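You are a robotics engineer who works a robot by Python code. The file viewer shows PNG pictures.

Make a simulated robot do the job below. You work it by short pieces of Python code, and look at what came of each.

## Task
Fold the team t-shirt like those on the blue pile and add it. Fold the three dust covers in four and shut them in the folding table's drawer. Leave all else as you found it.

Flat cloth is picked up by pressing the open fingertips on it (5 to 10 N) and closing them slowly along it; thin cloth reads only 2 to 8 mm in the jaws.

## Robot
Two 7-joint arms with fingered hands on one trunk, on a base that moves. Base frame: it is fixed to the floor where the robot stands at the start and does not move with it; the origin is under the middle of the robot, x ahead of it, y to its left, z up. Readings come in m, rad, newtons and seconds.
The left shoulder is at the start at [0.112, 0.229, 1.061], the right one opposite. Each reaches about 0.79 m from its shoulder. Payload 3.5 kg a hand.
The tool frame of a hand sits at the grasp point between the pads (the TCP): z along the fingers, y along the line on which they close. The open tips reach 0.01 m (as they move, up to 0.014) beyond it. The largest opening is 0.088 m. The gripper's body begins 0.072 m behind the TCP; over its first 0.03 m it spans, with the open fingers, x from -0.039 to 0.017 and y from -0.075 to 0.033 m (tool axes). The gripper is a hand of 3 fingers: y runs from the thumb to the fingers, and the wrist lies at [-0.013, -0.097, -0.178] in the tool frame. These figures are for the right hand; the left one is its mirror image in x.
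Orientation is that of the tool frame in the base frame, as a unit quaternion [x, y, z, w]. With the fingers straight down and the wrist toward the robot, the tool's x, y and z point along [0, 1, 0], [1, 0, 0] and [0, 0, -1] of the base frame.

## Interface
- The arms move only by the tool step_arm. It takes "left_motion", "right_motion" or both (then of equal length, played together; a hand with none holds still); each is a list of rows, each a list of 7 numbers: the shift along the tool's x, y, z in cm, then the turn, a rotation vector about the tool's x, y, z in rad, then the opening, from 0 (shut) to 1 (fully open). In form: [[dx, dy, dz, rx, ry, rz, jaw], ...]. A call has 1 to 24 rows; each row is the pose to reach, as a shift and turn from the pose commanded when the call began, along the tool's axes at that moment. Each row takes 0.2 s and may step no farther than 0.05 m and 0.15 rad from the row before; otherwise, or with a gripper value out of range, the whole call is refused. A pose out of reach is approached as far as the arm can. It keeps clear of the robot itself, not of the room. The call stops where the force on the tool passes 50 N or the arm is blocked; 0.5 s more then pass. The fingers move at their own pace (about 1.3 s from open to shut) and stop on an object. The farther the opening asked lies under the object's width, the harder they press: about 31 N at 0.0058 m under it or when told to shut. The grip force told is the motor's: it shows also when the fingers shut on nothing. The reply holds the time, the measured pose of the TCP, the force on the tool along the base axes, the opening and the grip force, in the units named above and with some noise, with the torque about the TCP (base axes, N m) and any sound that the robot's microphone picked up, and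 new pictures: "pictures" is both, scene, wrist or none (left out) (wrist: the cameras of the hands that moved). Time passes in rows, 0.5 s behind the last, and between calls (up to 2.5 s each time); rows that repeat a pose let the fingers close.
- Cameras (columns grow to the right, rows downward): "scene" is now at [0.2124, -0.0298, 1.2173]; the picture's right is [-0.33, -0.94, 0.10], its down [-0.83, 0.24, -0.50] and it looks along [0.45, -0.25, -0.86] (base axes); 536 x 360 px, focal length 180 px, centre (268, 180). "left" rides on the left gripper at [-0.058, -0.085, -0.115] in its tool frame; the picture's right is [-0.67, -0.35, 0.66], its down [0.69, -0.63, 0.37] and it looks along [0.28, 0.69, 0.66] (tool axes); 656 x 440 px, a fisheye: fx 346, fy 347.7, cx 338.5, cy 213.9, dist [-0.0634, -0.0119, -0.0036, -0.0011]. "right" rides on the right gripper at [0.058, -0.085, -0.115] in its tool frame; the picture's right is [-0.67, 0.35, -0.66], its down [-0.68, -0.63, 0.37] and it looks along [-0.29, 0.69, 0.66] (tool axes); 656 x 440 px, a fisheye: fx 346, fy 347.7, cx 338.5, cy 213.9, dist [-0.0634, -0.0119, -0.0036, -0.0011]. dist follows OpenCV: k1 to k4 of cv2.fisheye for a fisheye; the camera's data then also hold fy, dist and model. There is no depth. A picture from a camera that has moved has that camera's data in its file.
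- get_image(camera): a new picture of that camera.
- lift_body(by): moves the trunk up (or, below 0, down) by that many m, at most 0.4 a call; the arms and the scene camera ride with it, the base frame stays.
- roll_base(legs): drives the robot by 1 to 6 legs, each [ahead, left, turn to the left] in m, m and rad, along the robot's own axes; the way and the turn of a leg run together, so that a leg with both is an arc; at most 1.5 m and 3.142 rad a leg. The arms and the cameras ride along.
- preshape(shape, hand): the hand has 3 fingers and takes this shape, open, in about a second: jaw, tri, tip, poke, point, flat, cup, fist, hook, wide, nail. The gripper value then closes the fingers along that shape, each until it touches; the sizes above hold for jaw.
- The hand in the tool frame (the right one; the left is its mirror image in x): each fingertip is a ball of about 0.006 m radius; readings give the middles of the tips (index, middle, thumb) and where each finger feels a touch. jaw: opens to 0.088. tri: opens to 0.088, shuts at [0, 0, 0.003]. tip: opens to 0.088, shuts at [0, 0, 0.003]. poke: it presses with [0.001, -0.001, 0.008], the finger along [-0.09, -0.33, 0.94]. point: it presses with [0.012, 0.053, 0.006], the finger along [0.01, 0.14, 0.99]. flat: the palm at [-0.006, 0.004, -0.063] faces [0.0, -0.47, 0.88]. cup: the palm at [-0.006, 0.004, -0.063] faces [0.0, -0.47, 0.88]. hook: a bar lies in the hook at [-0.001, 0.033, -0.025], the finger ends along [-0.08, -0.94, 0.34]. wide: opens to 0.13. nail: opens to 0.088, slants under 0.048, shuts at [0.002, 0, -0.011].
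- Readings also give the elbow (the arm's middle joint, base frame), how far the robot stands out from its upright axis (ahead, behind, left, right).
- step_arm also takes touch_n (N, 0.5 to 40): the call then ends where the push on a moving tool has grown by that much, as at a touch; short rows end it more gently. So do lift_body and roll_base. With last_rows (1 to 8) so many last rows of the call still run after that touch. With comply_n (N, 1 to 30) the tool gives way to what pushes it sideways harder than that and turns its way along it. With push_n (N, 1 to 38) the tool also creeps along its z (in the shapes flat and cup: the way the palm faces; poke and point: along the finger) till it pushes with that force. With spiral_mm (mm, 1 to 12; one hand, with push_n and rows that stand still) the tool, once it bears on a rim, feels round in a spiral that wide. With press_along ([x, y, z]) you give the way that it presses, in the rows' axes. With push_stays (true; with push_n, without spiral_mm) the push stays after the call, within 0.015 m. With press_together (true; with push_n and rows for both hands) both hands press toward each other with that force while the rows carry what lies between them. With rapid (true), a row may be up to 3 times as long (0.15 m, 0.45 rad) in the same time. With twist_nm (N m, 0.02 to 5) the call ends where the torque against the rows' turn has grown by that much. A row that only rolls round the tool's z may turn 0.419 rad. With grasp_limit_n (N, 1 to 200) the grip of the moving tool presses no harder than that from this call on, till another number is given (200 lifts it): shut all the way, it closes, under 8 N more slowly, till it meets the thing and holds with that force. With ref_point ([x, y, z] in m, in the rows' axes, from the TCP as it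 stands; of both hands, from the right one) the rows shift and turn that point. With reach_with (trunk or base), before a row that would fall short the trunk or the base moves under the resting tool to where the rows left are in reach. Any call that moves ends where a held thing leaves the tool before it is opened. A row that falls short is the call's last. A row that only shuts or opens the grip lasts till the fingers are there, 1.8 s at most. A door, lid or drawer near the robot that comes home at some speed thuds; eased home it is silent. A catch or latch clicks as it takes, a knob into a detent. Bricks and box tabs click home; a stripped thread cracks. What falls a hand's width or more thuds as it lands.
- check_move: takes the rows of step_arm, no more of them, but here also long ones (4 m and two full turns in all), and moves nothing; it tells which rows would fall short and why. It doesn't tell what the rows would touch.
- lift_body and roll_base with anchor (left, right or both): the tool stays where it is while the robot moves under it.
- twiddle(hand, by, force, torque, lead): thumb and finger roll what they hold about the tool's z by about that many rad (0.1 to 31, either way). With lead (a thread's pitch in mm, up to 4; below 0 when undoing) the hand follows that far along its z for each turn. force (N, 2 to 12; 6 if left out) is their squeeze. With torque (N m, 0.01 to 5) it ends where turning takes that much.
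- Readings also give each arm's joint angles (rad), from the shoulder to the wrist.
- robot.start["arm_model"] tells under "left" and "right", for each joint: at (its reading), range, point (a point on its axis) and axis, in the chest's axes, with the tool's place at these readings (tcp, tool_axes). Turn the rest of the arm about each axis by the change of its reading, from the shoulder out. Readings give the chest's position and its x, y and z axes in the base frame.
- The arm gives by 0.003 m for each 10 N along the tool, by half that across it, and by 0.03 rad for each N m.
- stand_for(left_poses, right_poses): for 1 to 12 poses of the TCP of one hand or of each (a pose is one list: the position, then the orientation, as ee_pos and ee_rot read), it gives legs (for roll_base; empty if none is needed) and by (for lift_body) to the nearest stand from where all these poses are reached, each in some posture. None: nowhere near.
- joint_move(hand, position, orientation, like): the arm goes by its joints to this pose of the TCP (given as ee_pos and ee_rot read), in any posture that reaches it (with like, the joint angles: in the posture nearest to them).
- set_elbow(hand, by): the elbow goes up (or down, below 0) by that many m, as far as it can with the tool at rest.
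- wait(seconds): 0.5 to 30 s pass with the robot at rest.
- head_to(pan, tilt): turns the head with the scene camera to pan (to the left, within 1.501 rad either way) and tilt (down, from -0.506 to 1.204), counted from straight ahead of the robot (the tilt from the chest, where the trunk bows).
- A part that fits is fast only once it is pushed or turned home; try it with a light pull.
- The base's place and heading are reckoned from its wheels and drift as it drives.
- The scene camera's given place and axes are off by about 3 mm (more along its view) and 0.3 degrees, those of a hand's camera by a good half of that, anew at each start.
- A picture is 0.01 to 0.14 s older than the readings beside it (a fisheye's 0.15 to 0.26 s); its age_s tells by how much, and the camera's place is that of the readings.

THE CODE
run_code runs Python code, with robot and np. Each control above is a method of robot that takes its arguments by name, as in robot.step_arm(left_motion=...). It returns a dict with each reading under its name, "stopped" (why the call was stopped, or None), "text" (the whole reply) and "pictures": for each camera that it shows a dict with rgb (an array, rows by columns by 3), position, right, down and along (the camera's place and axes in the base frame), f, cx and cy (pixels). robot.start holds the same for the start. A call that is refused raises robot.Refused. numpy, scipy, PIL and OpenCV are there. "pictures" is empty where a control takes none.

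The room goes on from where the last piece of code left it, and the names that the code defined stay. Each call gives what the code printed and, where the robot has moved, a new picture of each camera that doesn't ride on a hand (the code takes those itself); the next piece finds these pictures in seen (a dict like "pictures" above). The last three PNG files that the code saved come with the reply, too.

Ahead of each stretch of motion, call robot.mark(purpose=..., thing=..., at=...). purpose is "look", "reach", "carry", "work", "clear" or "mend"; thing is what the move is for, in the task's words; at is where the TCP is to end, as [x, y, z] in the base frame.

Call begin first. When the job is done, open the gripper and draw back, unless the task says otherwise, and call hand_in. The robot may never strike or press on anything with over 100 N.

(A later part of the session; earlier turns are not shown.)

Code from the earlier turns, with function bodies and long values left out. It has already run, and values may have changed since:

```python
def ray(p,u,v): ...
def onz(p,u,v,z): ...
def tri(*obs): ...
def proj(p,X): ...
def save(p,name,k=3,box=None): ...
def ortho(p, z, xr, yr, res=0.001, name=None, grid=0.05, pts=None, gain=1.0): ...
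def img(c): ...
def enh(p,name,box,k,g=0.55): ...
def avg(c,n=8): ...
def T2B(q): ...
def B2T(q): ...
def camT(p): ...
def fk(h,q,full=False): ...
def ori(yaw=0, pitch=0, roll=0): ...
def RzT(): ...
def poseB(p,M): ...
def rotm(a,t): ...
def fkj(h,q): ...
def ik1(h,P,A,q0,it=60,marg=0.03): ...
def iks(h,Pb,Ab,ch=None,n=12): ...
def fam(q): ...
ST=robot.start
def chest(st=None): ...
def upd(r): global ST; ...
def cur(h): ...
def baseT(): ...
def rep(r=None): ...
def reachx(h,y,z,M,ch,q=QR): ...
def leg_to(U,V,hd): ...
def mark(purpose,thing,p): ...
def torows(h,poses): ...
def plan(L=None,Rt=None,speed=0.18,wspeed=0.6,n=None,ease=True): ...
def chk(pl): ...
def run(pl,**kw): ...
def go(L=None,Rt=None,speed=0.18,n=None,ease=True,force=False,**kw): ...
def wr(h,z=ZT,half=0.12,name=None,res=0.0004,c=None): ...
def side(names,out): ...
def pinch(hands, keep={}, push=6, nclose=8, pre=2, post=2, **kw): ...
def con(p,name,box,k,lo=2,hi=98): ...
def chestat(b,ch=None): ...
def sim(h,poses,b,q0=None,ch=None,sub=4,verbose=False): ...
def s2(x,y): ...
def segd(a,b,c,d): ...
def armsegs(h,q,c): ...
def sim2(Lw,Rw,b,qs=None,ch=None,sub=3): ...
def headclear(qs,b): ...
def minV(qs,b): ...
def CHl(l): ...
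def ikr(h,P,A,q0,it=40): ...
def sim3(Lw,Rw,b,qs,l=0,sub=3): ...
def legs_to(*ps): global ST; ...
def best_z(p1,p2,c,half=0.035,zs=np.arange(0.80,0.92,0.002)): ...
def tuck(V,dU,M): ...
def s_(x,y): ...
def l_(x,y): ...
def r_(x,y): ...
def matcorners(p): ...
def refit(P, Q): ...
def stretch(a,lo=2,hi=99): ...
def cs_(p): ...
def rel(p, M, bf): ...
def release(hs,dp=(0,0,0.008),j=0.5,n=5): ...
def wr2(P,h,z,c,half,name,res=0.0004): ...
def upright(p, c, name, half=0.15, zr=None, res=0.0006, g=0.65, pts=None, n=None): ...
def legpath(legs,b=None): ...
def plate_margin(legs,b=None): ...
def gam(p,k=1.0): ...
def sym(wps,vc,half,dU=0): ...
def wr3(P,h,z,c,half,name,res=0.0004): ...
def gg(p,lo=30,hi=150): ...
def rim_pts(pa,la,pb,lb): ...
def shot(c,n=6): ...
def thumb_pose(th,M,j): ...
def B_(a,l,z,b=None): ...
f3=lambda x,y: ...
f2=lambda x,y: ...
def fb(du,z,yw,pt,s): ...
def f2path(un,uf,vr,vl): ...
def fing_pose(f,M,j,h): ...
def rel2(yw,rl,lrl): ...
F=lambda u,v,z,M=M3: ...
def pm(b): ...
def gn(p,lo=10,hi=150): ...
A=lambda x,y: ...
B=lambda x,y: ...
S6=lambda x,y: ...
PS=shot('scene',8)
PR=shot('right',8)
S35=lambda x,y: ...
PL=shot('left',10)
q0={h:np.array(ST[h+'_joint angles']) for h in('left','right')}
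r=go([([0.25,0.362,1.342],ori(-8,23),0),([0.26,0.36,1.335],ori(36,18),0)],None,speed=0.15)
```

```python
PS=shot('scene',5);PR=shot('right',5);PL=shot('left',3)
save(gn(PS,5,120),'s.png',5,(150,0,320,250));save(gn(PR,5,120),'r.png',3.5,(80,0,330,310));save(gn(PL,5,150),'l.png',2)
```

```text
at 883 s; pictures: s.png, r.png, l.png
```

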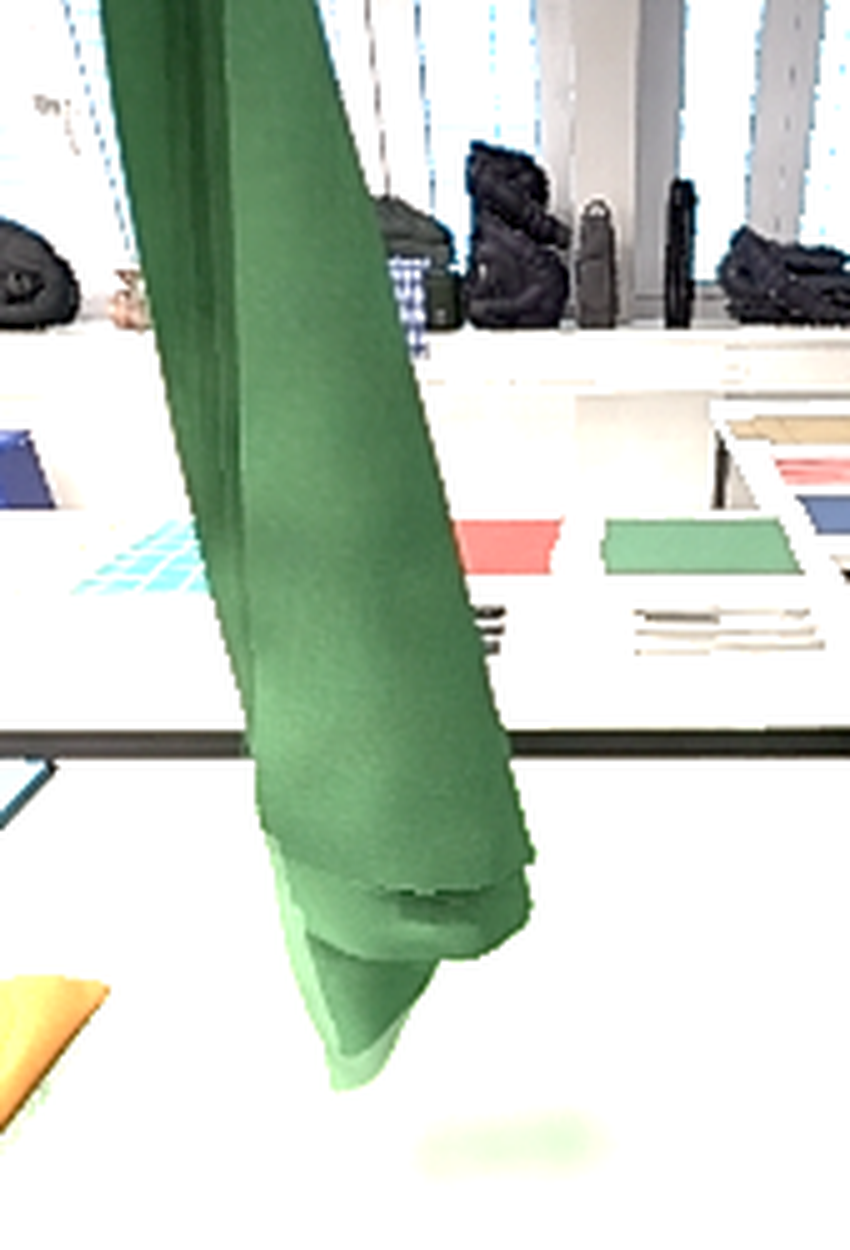

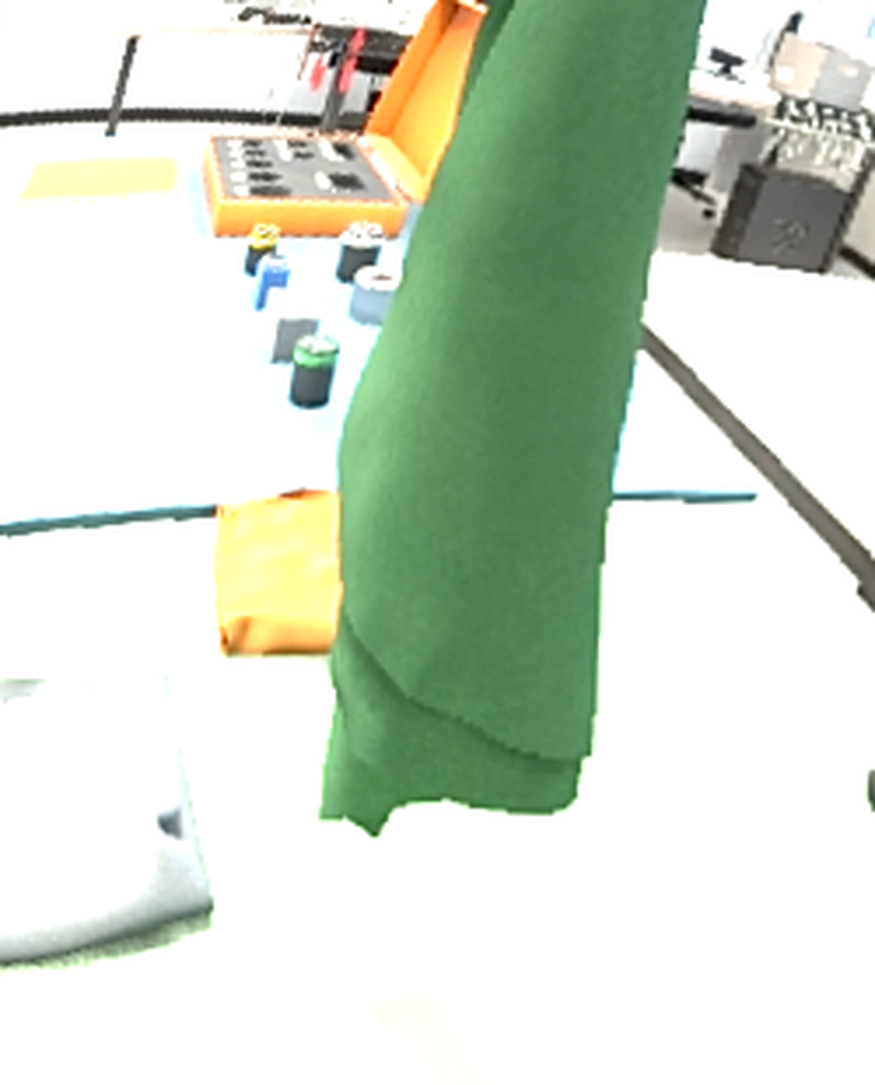

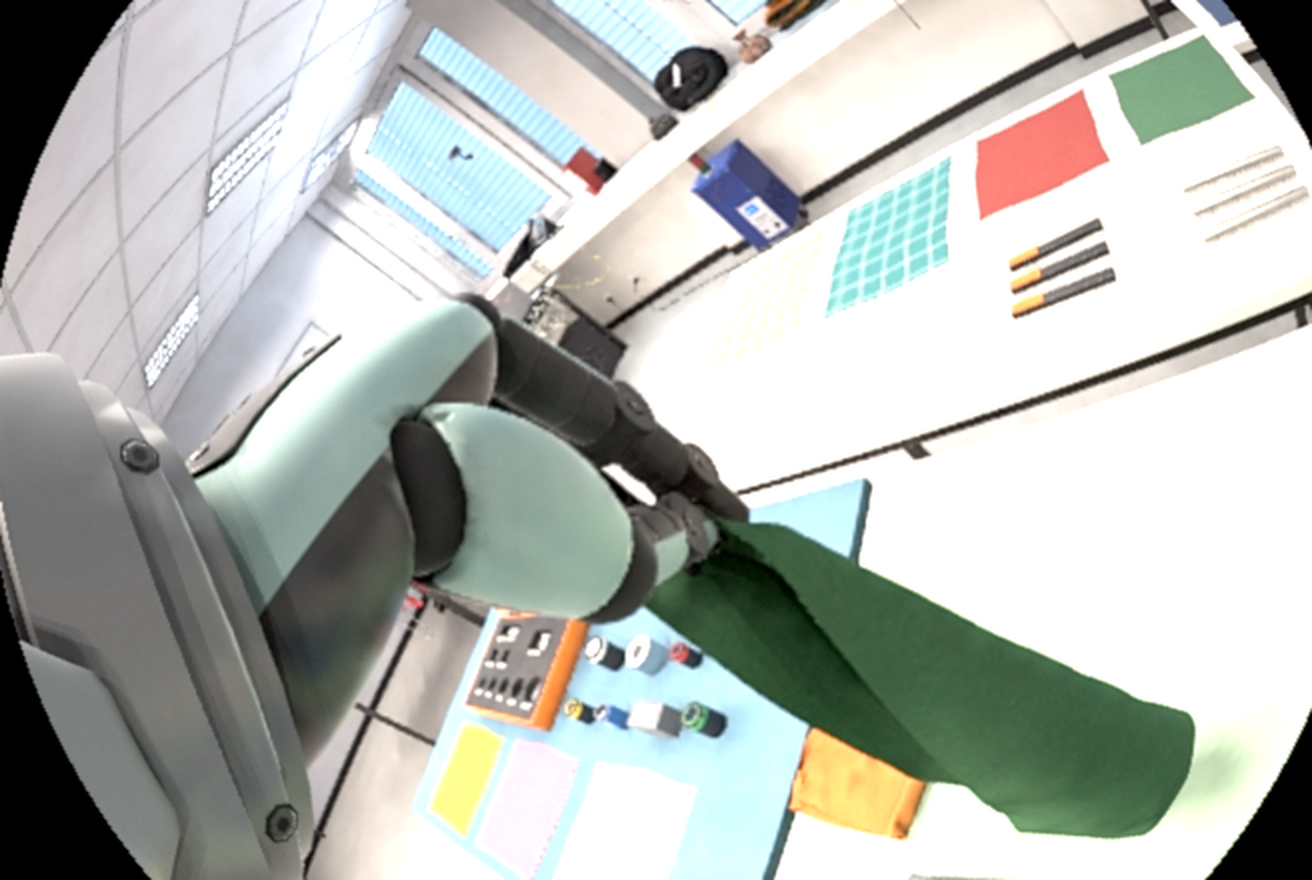

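```python
PS=shot('scene',10);PL=shot('left',8);PR=shot('right',6)
save(gn(PS,5,110),'s.png',14,(185,130,265,230));save(gn(PL,5,100),'l.png',7,(430,320,610,440))
pL=cur('left')[0]
x,e=tri((PS,202.2,166.5),(PL,*f2(1018,828)));print(x,e,np.linalg.norm(x-pL),PL['position'])
S5=lambda x,y:(150+x/5-.4,y/5-.4)
print(rim_pts(PS,[S5(300,868),S5(370,886),S5(450,888),S5(525,865)],PR,[(80+x/3.5-.36,y/3.5-.36) for x,y in[(342,590),(352,625),(410,697),(520,750),(590,755)]]).round(3))
```

```text
[0.2332 0.3932 1.0505] [0.0014, 0.0014] 0.2909431638950405 [0.2009 0.2435 1.4203]
[[0.242 0.383 1.019]
 [0.231 0.357 1.028]
 [0.233 0.328 1.026]
 [0.23  0.299 1.038]]
at 883 s; pictures: s.png, l.png
```

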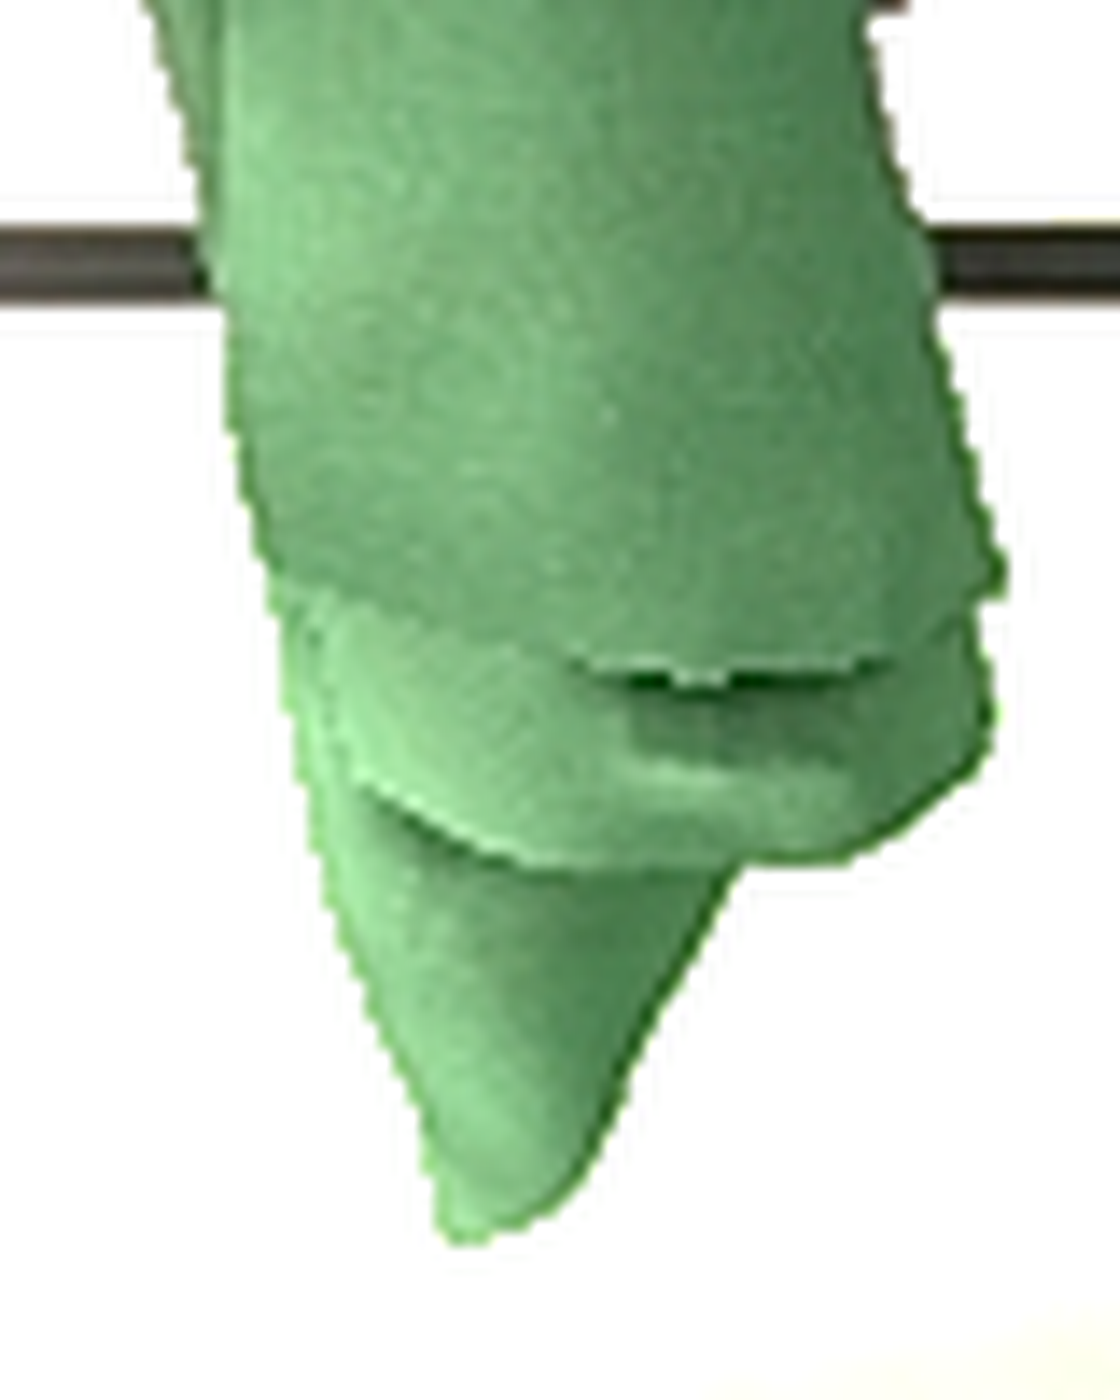

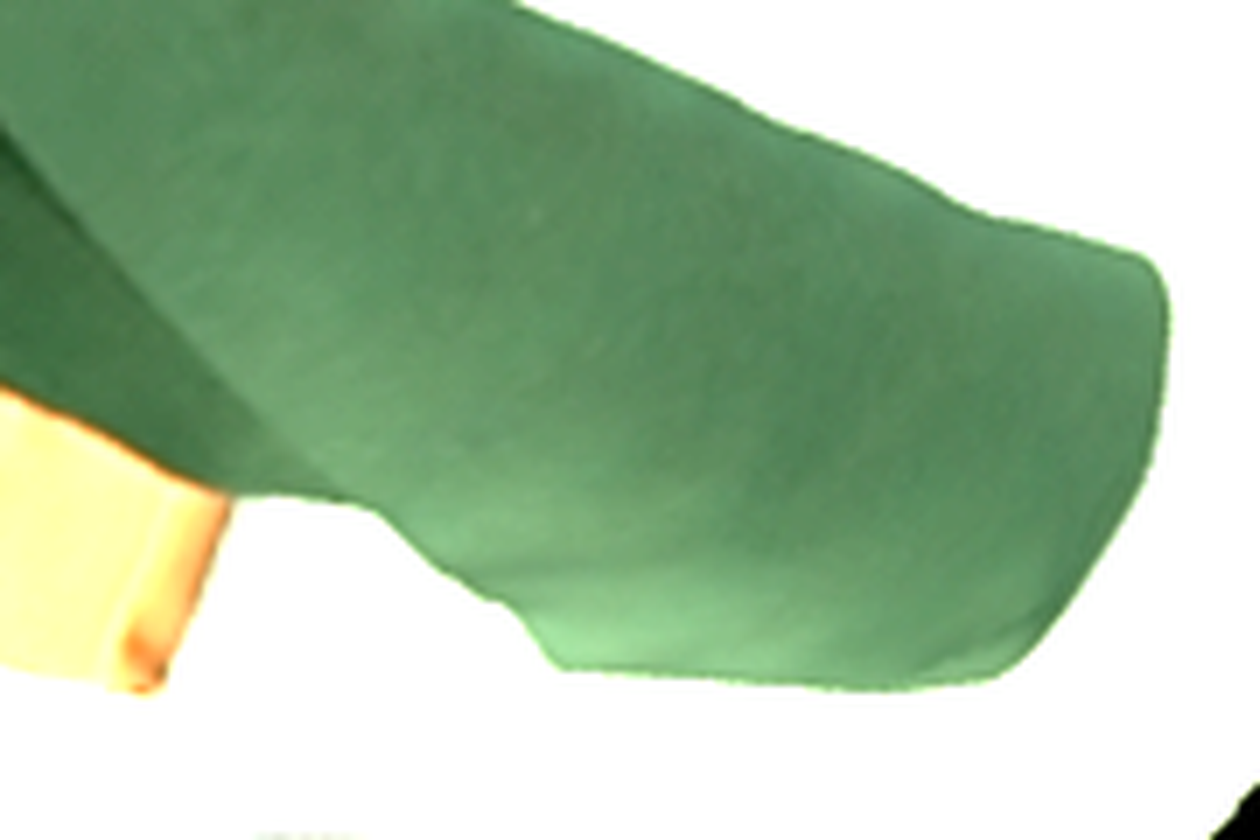

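```python
import inspect
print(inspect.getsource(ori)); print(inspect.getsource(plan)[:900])
PS=shot('scene',6);PR=shot('right',4);PL=shot('left',4)
save(gn(PS),'a.png',2);save(gn(PR),'b.png',1.6);save(gn(PL),'c.png',1.6)
print(cur('left'),cur('right'),baseT(),PS['position'],PR['position'])
```

```text
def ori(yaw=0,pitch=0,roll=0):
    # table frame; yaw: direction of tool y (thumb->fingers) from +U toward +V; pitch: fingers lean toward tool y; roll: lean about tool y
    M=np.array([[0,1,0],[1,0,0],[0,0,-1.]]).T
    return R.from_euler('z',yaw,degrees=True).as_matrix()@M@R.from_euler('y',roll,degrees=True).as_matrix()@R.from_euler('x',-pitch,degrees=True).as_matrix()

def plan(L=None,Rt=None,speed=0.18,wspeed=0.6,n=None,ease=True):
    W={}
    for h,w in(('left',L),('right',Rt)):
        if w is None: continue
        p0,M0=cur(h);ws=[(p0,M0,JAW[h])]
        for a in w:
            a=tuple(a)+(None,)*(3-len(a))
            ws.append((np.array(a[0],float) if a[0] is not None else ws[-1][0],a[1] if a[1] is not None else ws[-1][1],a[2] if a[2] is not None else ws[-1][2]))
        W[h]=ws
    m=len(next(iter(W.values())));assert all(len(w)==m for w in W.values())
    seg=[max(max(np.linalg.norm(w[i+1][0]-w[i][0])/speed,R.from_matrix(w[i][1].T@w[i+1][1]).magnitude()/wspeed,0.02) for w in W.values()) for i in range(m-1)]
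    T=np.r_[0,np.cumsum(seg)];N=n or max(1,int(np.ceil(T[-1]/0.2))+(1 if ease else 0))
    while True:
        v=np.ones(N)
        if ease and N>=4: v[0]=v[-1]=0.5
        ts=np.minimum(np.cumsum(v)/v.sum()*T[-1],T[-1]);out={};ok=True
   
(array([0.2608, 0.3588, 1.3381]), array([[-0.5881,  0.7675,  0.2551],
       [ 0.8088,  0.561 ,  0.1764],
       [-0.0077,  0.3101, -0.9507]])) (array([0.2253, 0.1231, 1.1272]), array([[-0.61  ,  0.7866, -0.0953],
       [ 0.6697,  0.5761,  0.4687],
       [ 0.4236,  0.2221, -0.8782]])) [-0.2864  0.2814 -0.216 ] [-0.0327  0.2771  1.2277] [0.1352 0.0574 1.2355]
at 883 s; pictures: a.png, b.png, c.png
```

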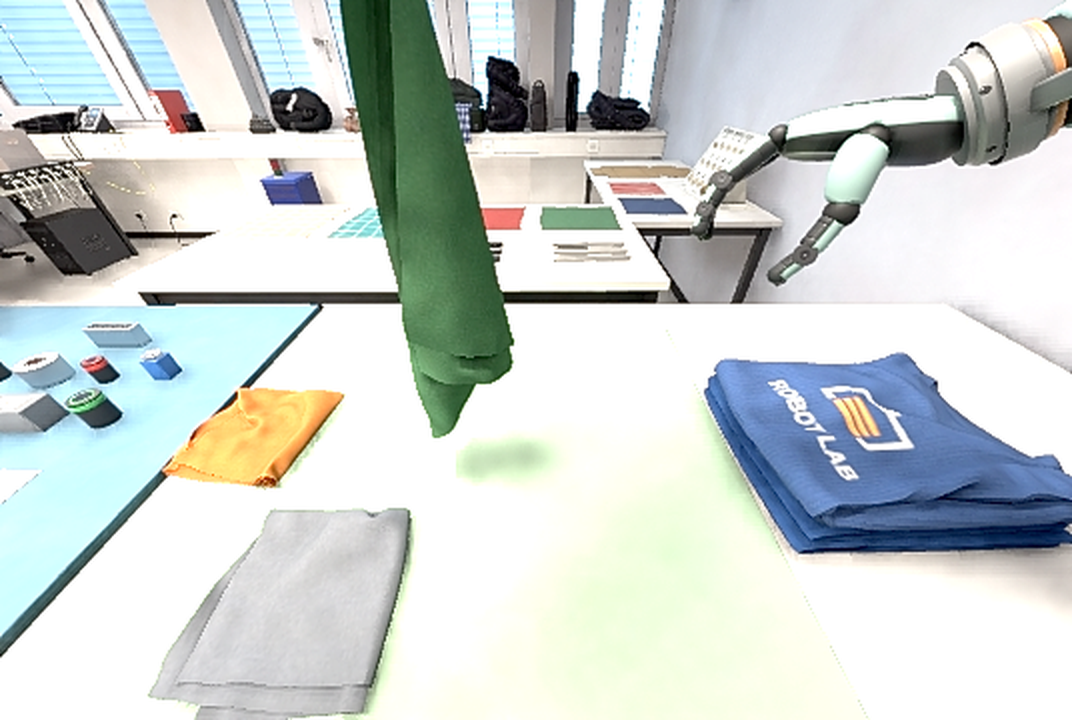

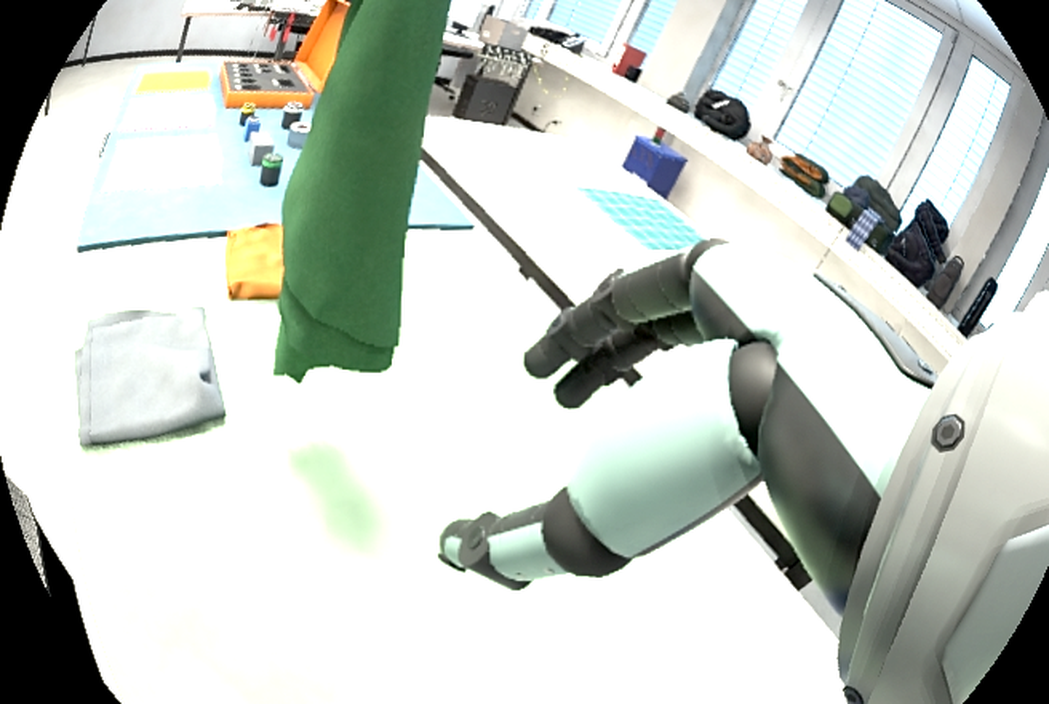

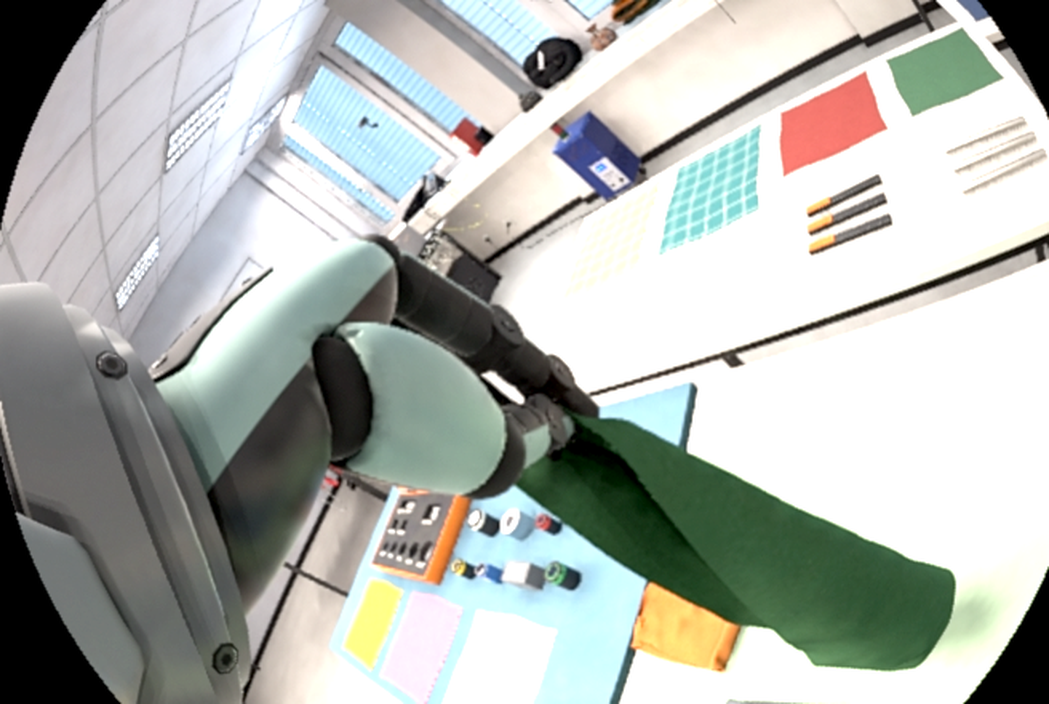

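```python
PS=shot('scene',12);PR=shot('right',10)
save(gn(PS,5,110),'a.png',5,(160,0,280,230));save(gn(PR,5,120),'b.png',4,(150,0,300,250))
print(ST['time'] if 'time' in ST else '')
```

```text
at 883 s; pictures: a.png, b.png
```

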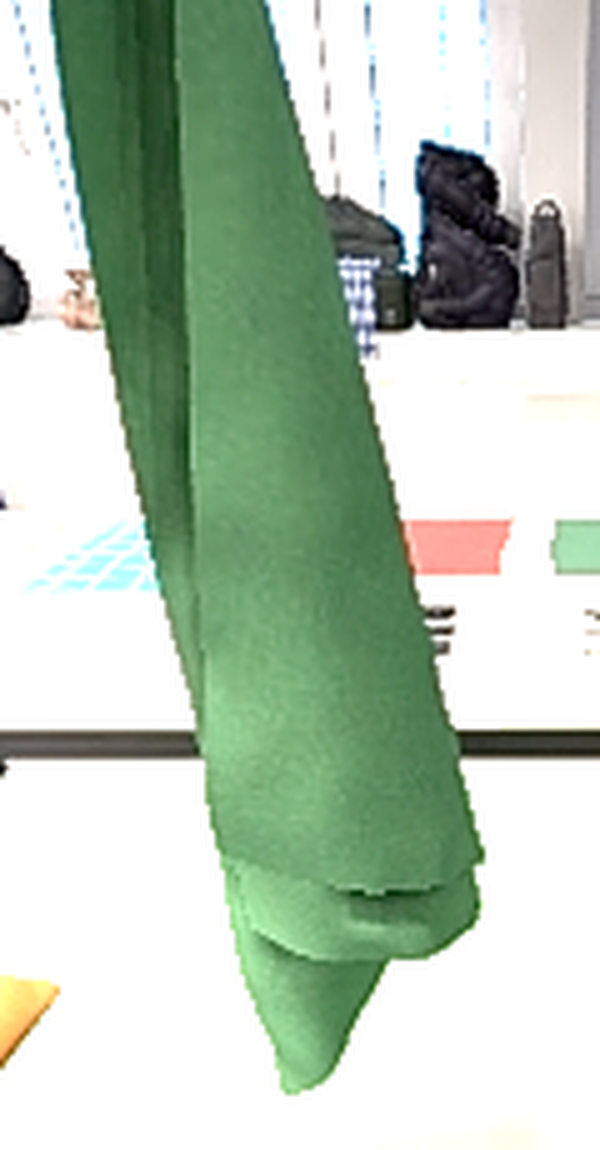

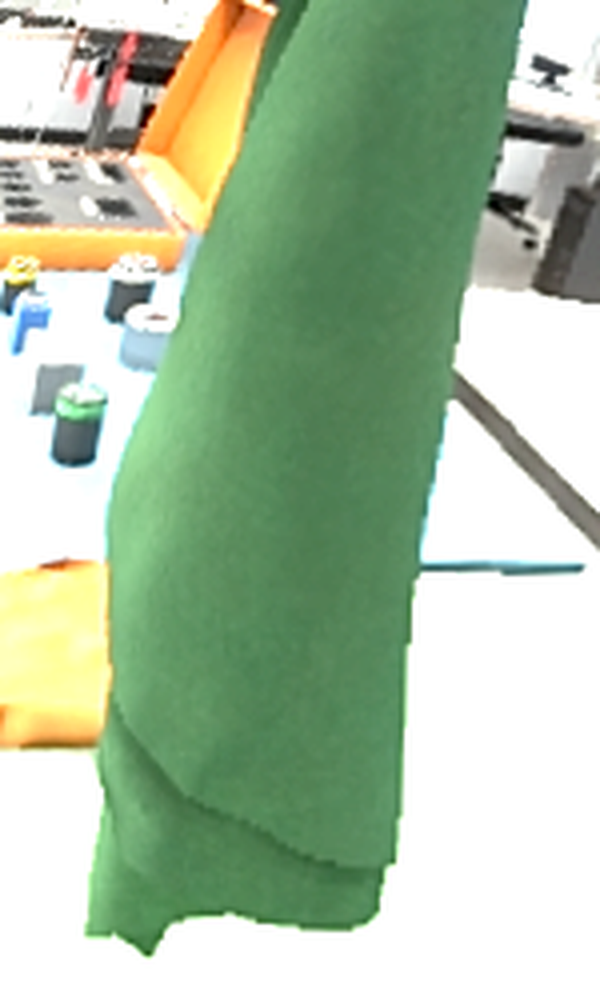

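```python
q0={h:np.array(ST[h+'_joint angles']) for h in('left','right')};b=baseT()
import itertools
res=[]
for a,l in [(0.45,0.08),(0.45,0.0),(0.5,0.08),(0.5,0.0),(0.42,0.04),(0.55,0.04)]:
  for yl,pt in [(-100,22),(-90,22),(-80,22)]:
    pL=B_(a,l,1.338);yr=36+(yl+90)
    ang=np.radians(130+(yl-36));c=pL+0.044*np.array([np.cos(ang),np.sin(ang),0]);c[2]=1.06
    Mr=ori(yr,0,85);pre=c-Mr[:,2]*0.09+[0,0,0.06]
    Lw=[((cur('left')[0]+pL)/2,ori((36+yl)/2,20)),(pL,ori(yl,pt)),(pL,ori(yl,pt))]
    Rw=[((cur('right')[0]+pre)/2+[0,-0.03,0],ori((42+yr)/2,7,55)),(pre,Mr),(c,Mr)]
    s,qq=sim3([cur('left')]+Lw,[cur('right')]+Rw,b,q0,-0.022)
    print(a,l,yl,s,np.round(qq['right'],2))
print(robot.start['arm_model']['right'].keys() if hasattr(robot.start['arm_model']['right'],'keys') else '')
```

```text
0.45 0.08 -100 {'err': 0.023, 'clear': 0.152, 'el': 0.94, 'head': 0.07, 'minV': -0.25} [ 1.42  0.82 -0.68  1.94  1.76 -0.6   1.54]
0.45 0.08 -90 {'err': 0.0, 'clear': 0.181, 'el': 0.91, 'head': 0.07, 'minV': -0.25} [ 1.36  0.62 -0.51  1.77  2.06 -0.92  1.28]
0.45 0.08 -80 {'err': 0.0, 'clear': 0.182, 'el': 0.9, 'head': 0.07, 'minV': -0.25} [ 1.38  0.45 -0.41  1.59  2.26 -1.21  1.17]
0.45 0.0 -100 {'err': 0.0, 'clear': 0.182, 'el': 0.91, 'head': 0.07, 'minV': -0.25} [ 1.21  0.91 -0.42  2.    2.04 -0.79  1.36]
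0.45 0.0 -90 {'err': 0.0, 'clear': 0.182, 'el': 0.89, 'head': 0.07, 'minV': -0.25} [ 1.22  0.72 -0.32  1.84  2.24 -1.09  1.25]
0.45 0.0 -80 {'err': 0.0, 'clear': 0.182, 'el': 0.88, 'head': 0.07, 'minV': -0.25} [ 1.27  0.58 -0.27  1.67  2.41 -1.36  1.21]
0.5 0.08 -100 {'err': 0.02, 'clear': 0.181, 'el': 0.93, 'head': 0.07, 'minV': -0.25} [ 1.41  0.69 -0.58  1.72  1.93 -0.76  1.32]
0.5 0.08 -90 {'err': 0.0, 'clear': 0.181, 'el': 0.91, 'head': 0.07, 'minV': -0.25} [ 1.4   0.51 -0.44  1.53  2.16 -1.07  1.15]
0.5 0.08 -80 {'err': 0.0, 'clear': 0.182, 'el': 0.91, 'head': 0.07, 'minV': -0.25} [ 1.46  0.38 -0.34  1.33  2.32 -1.36  1.08]
0.5 0.0 -100 {'err': 0.014, 'clear': 0.178, 'el': 0.91, 'head': 0.07, 'minV': -0.25} [ 1.25  0.79 -0.38  1.78  2.13 -0.94  1.25]
0.5 0.0 -90 {'err': 0.0, 'clear': 0.182, 'el': 0.89, 'head': 0.07, 'minV': -0.25} [ 1.29  0.63 -0.29  1.6   2.3  -1.23  1.17]
0.5 0.0 -80 {'err': 0.0, 'clear': 0.181, 'el': 0.9, 'head': 0.07, 'minV': -0.25} [ 1.36  0.51 -0.23  1.41  2.46 -1.51  1.14]
0.42 0.04 -100 {'err': 0.003, 'clear': 0.161, 'el': 0.94, 'head': 0.07, 'minV': -0.25} [ 1.33  0.96 -0.61  2.1   1.79 -0.58  1.56]
0.42 0.04 -90 {'err': 0.0, 'clear': 0.182, 'el': 0.9, 'head': 0.07, 'minV': -0.25} [ 1.27  0.74 -0.45  1.95  2.09 -0.9   1.33]
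0.42 0.04 -80 {'err': 0.0, 'clear': 0.182, 'el': 0.88, 'head': 0.07, 'minV': -0.25} [ 1.29  0.57 -0.37  1.78  2.29 -1.19  1.24]
0.55 0.04 -100 {'err': 0.048, 'clear': 0.168, 'el': 0.92, 'head': 0.07, 'minV': -0.25} [ 1.38  0.63 -0.42  1.51  2.12 -0.99  1.15]
0.55 0.04 -90 {'err': 0.04, 'clear': 0.162, 'el': 0.92, 'head': 0.07, 'minV': -0.25} [ 1.43  0.48 -0.31  1.3   2.29 -1.3   1.06]
0.55 0.04 -80 {'err': 0.042, 'clear': 0.171, 'el': 1.02, 'head': 0.07, 'minV': -0.25} [ 1.98  0.24  0.09  0.06  2.38 -2.03  0.73]
dict_keys(['at', 'range', 'point', 'axis', 'slides', 'tcp', 'tool_axes'])
at 883 s; pictures: none, as the robot has not moved
```

```python
pL=B_(0.46,0.04,1.345);yl=-92;yr=34
ang=np.radians(130+(yl-36));c=pL+0.044*np.array([np.cos(ang),np.sin(ang),0]);c[2]=1.07
Mr=ori(yr,0,85);pre=c-Mr[:,2]*0.10+[0,0,0.06]
print(pL,c,pre)
Lw=[((cur('left')[0]+pL)/2,ori((36+yl)/2,20),0),(pL,ori(yl,22),0)]
Rw=[((cur('right')[0]+pre)/2+[0,-0.02,0],ori((42+yr)/2,7,55),0.5),(pre,Mr,0.45)]
mark('reach','green dust cover',pre)
r=go(Lw,Rw,speed=0.15);rep(r)
PS=shot('scene',3);PR=shot('right',3)
save(gn(PS),'a.png',2);save(gn(PR),'b.png',1.6)
```

```text
[0.1738 0.3196 1.345 ] [0.2178 0.3212 1.07  ] [0.2735 0.2386 1.1387]
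t 887.9 stopped: None | base [-0.286  0.281 -0.216]
  left [0.1722 0.3213 1.3425] yaw -92 z [-0.01 -0.37 -0.93] F [0.2, 1.4, 0.1] open 0.0 grip 31.2 q [ 2.38  0.74 -0.45  0.87  2.83 -2.21  0.47] el [0.08 0.55 1.22]
  right [0.2738 0.239  1.1418] yaw 34 z [-0.56  0.82 -0.09] F [0.6, 0.6, 0.4] open 0.0398 grip 0.1 q [ 1.47  0.88 -0.44  1.51  2.58 -1.17  1.11] el [ 0.1  -0.11  0.99]
  >> left joints allow a turn about the tool's z of: [0.175, -1.92]
  >> right joints allow a turn about the tool's z of: [1.047, -1.571]
at 892 s; pictures: scene, a.png, b.png
```

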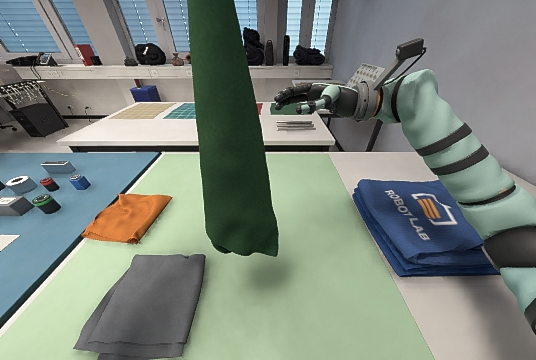

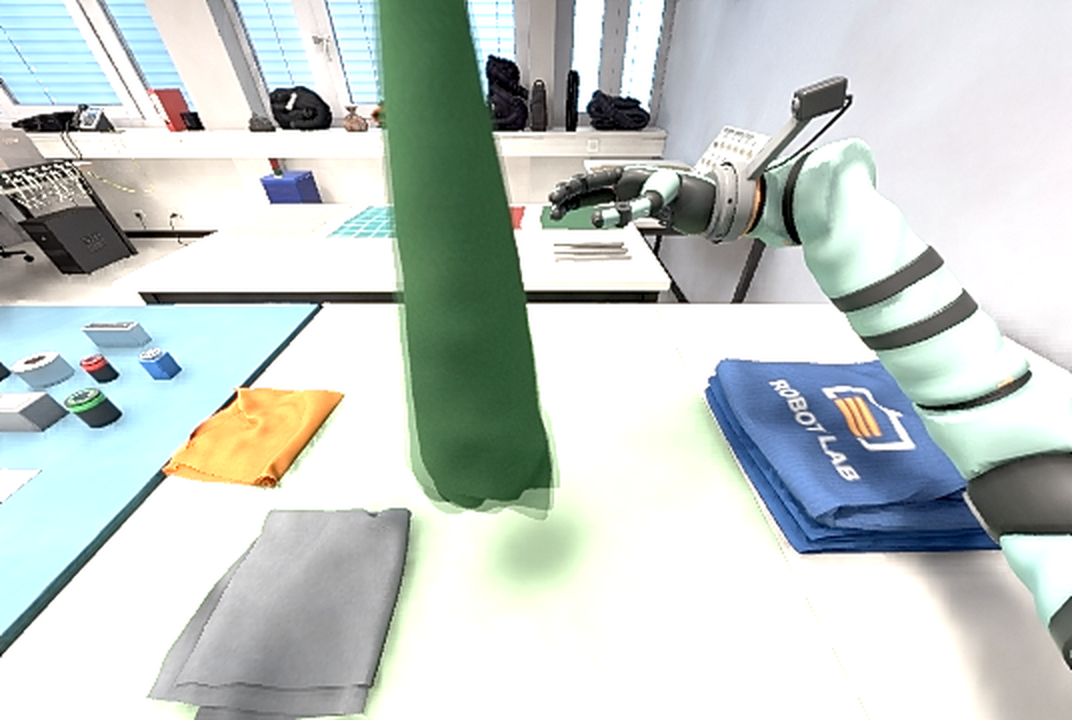

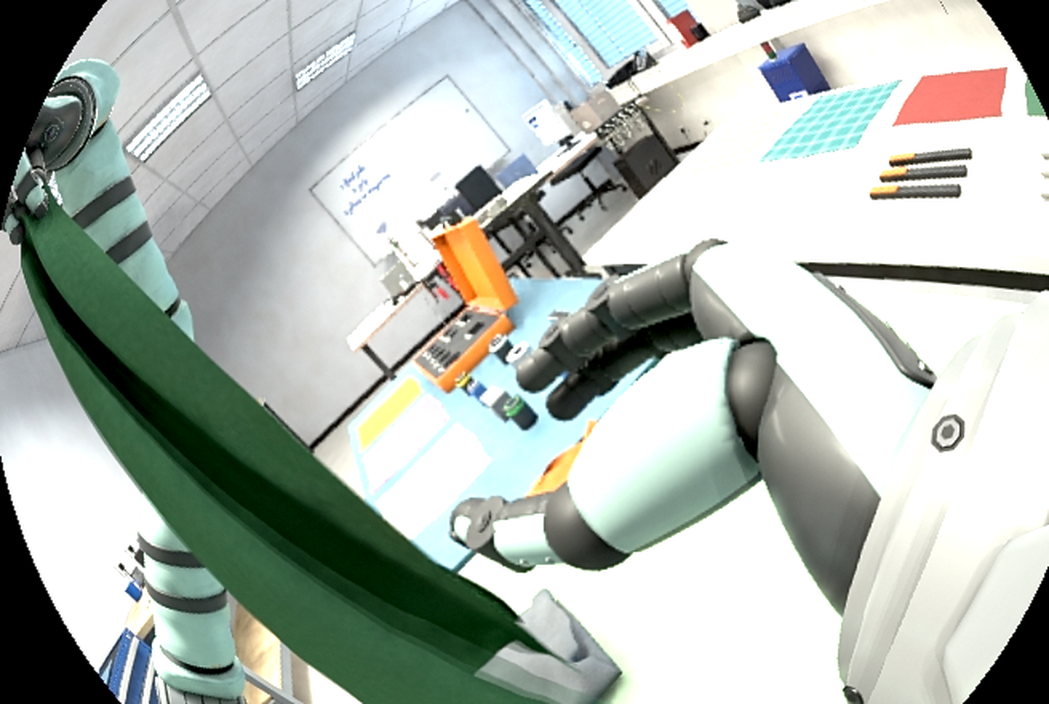

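```python
PS=shot('scene',4);PR=shot('right',1);PS=shot('scene',3);PR=shot('right',4);PL=shot('left',3)
save(gn(PS),'a.png',2);save(gn(PR,3,110),'b.png',1.8);save(gn(PL,3,110),'c.png',1.5)
```

```text
at 892 s; pictures: a.png, b.png, c.png
```

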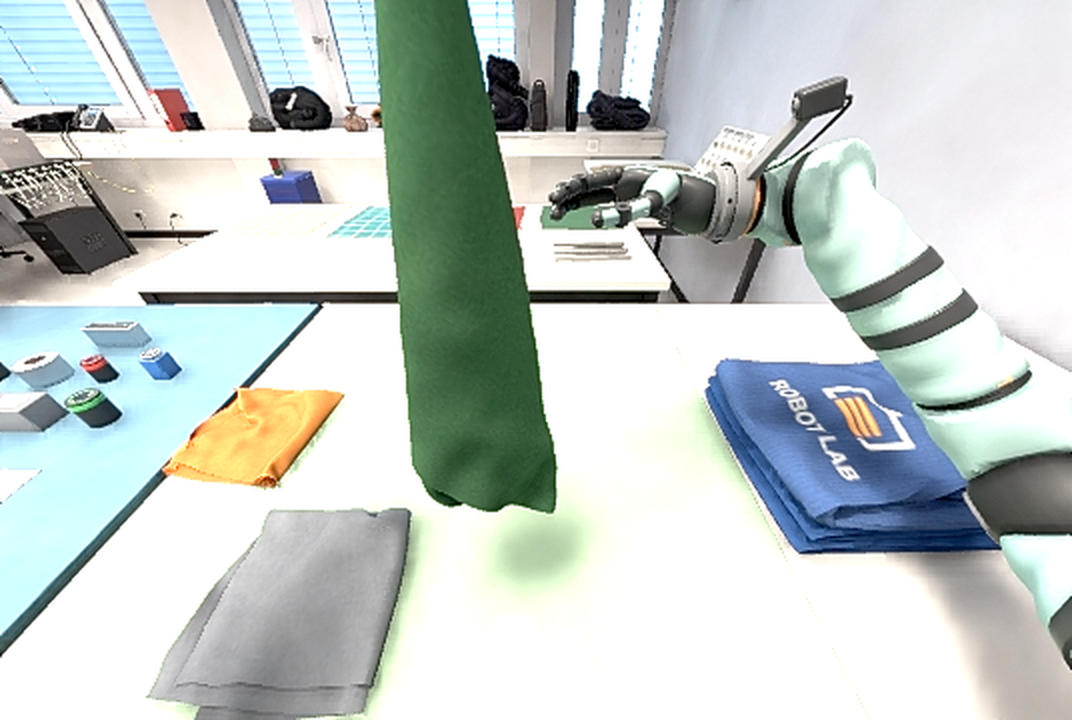

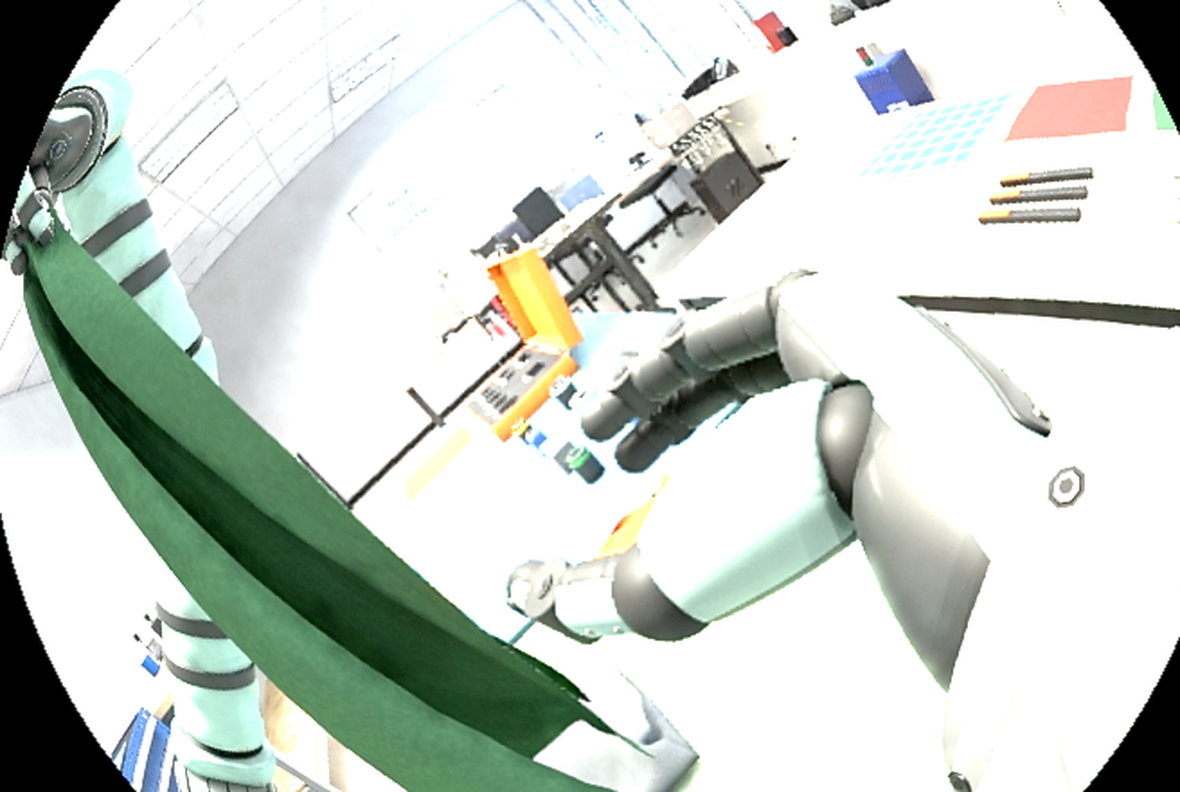

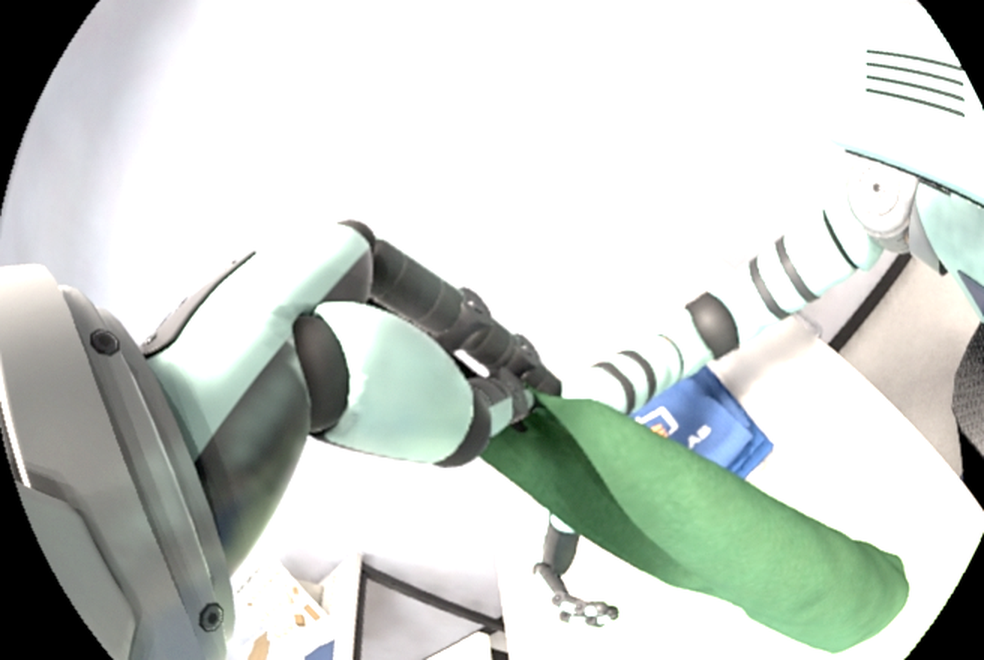

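```python
PR=shot('right',12);print(PR['position'])
pL=cur('left')[0]
e=upright(gn(PR,3,90),pL,'a.png',half=0.12,zr=(0.85,1.38),res=0.0005,g=0.8);print(e)
save(gn(PR,3,90),'b.png',5,(200,290,400,440))
```

```text
[0.2648 0.0999 1.2093]
[0.9225 0.3859 0.    ]
at 892 s; pictures: a.png, b.png
```

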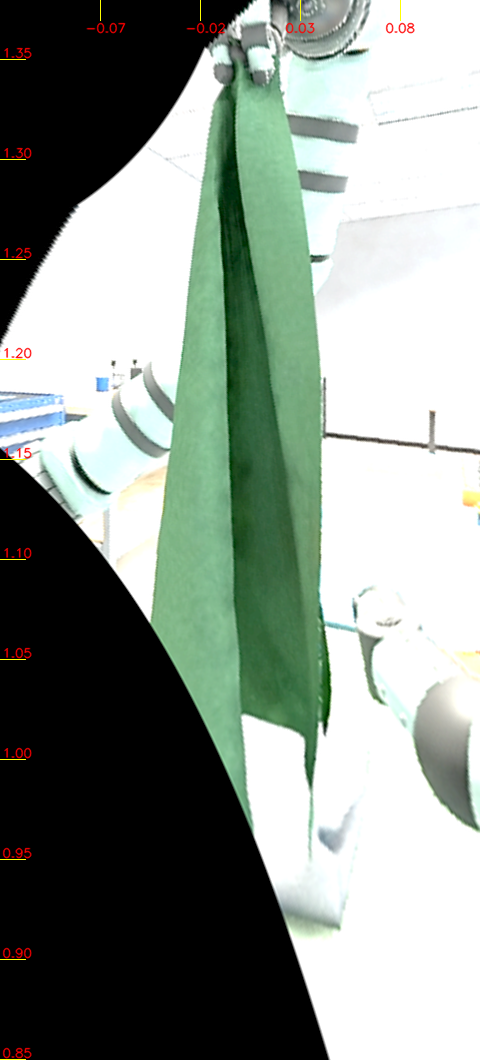

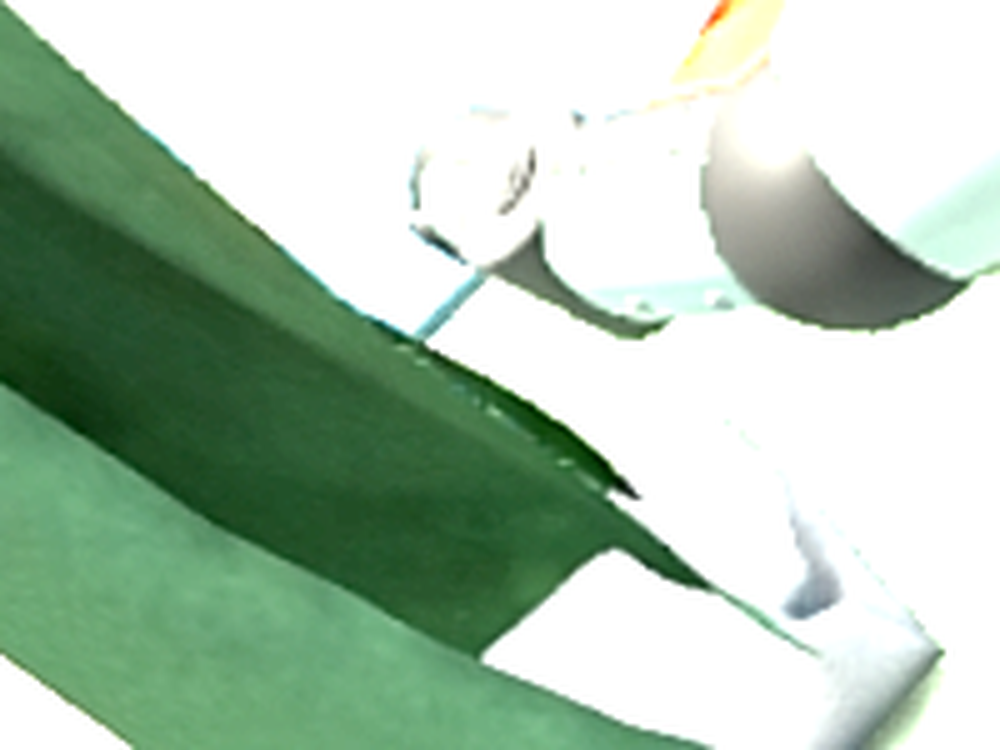

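```python
PL=shot('left',12)
save(gn(PL,3,90),'a.png',5,(290,220,480,390))
e=upright(gn(PR,3,90),pL,'b.png',half=0.07,zr=(1.22,1.39),res=0.00017,g=0.8)
Pp,M=cur('left')
for t in ST['left_fingertips']: print(np.round(Pp+M@np.array(t),3),np.round(proj(PL,Pp+M@np.array(t)),0))
for nm,d in [('+x',[0.03,0,0]),('-x',[-0.03,0,0]),('+z',[0,0,0.03]),('-z',[0,0,-0.03]),('+y',[0,0.03,0])]:
    u,v=proj(PL,Pp+M@np.array(d));print(nm,round((u-290)*5),round((v-220)*5),np.round(M@np.array(d),3))
```

```text
[0.166 0.313 1.342] [362. 262.]
[0.183 0.319 1.342] [340. 291.]
[0.173 0.313 1.347] [345. 265.]
+x 110 490 [ 0.03  -0.001 -0.   ]
-x 572 67 [-0.03   0.001  0.   ]
+z 509 363 [-0.    -0.011 -0.028]
-z 83 204 [0.    0.011 0.028]
+y 210 71 [-0.001 -0.028  0.011]
at 892 s; pictures: a.png, b.png
```

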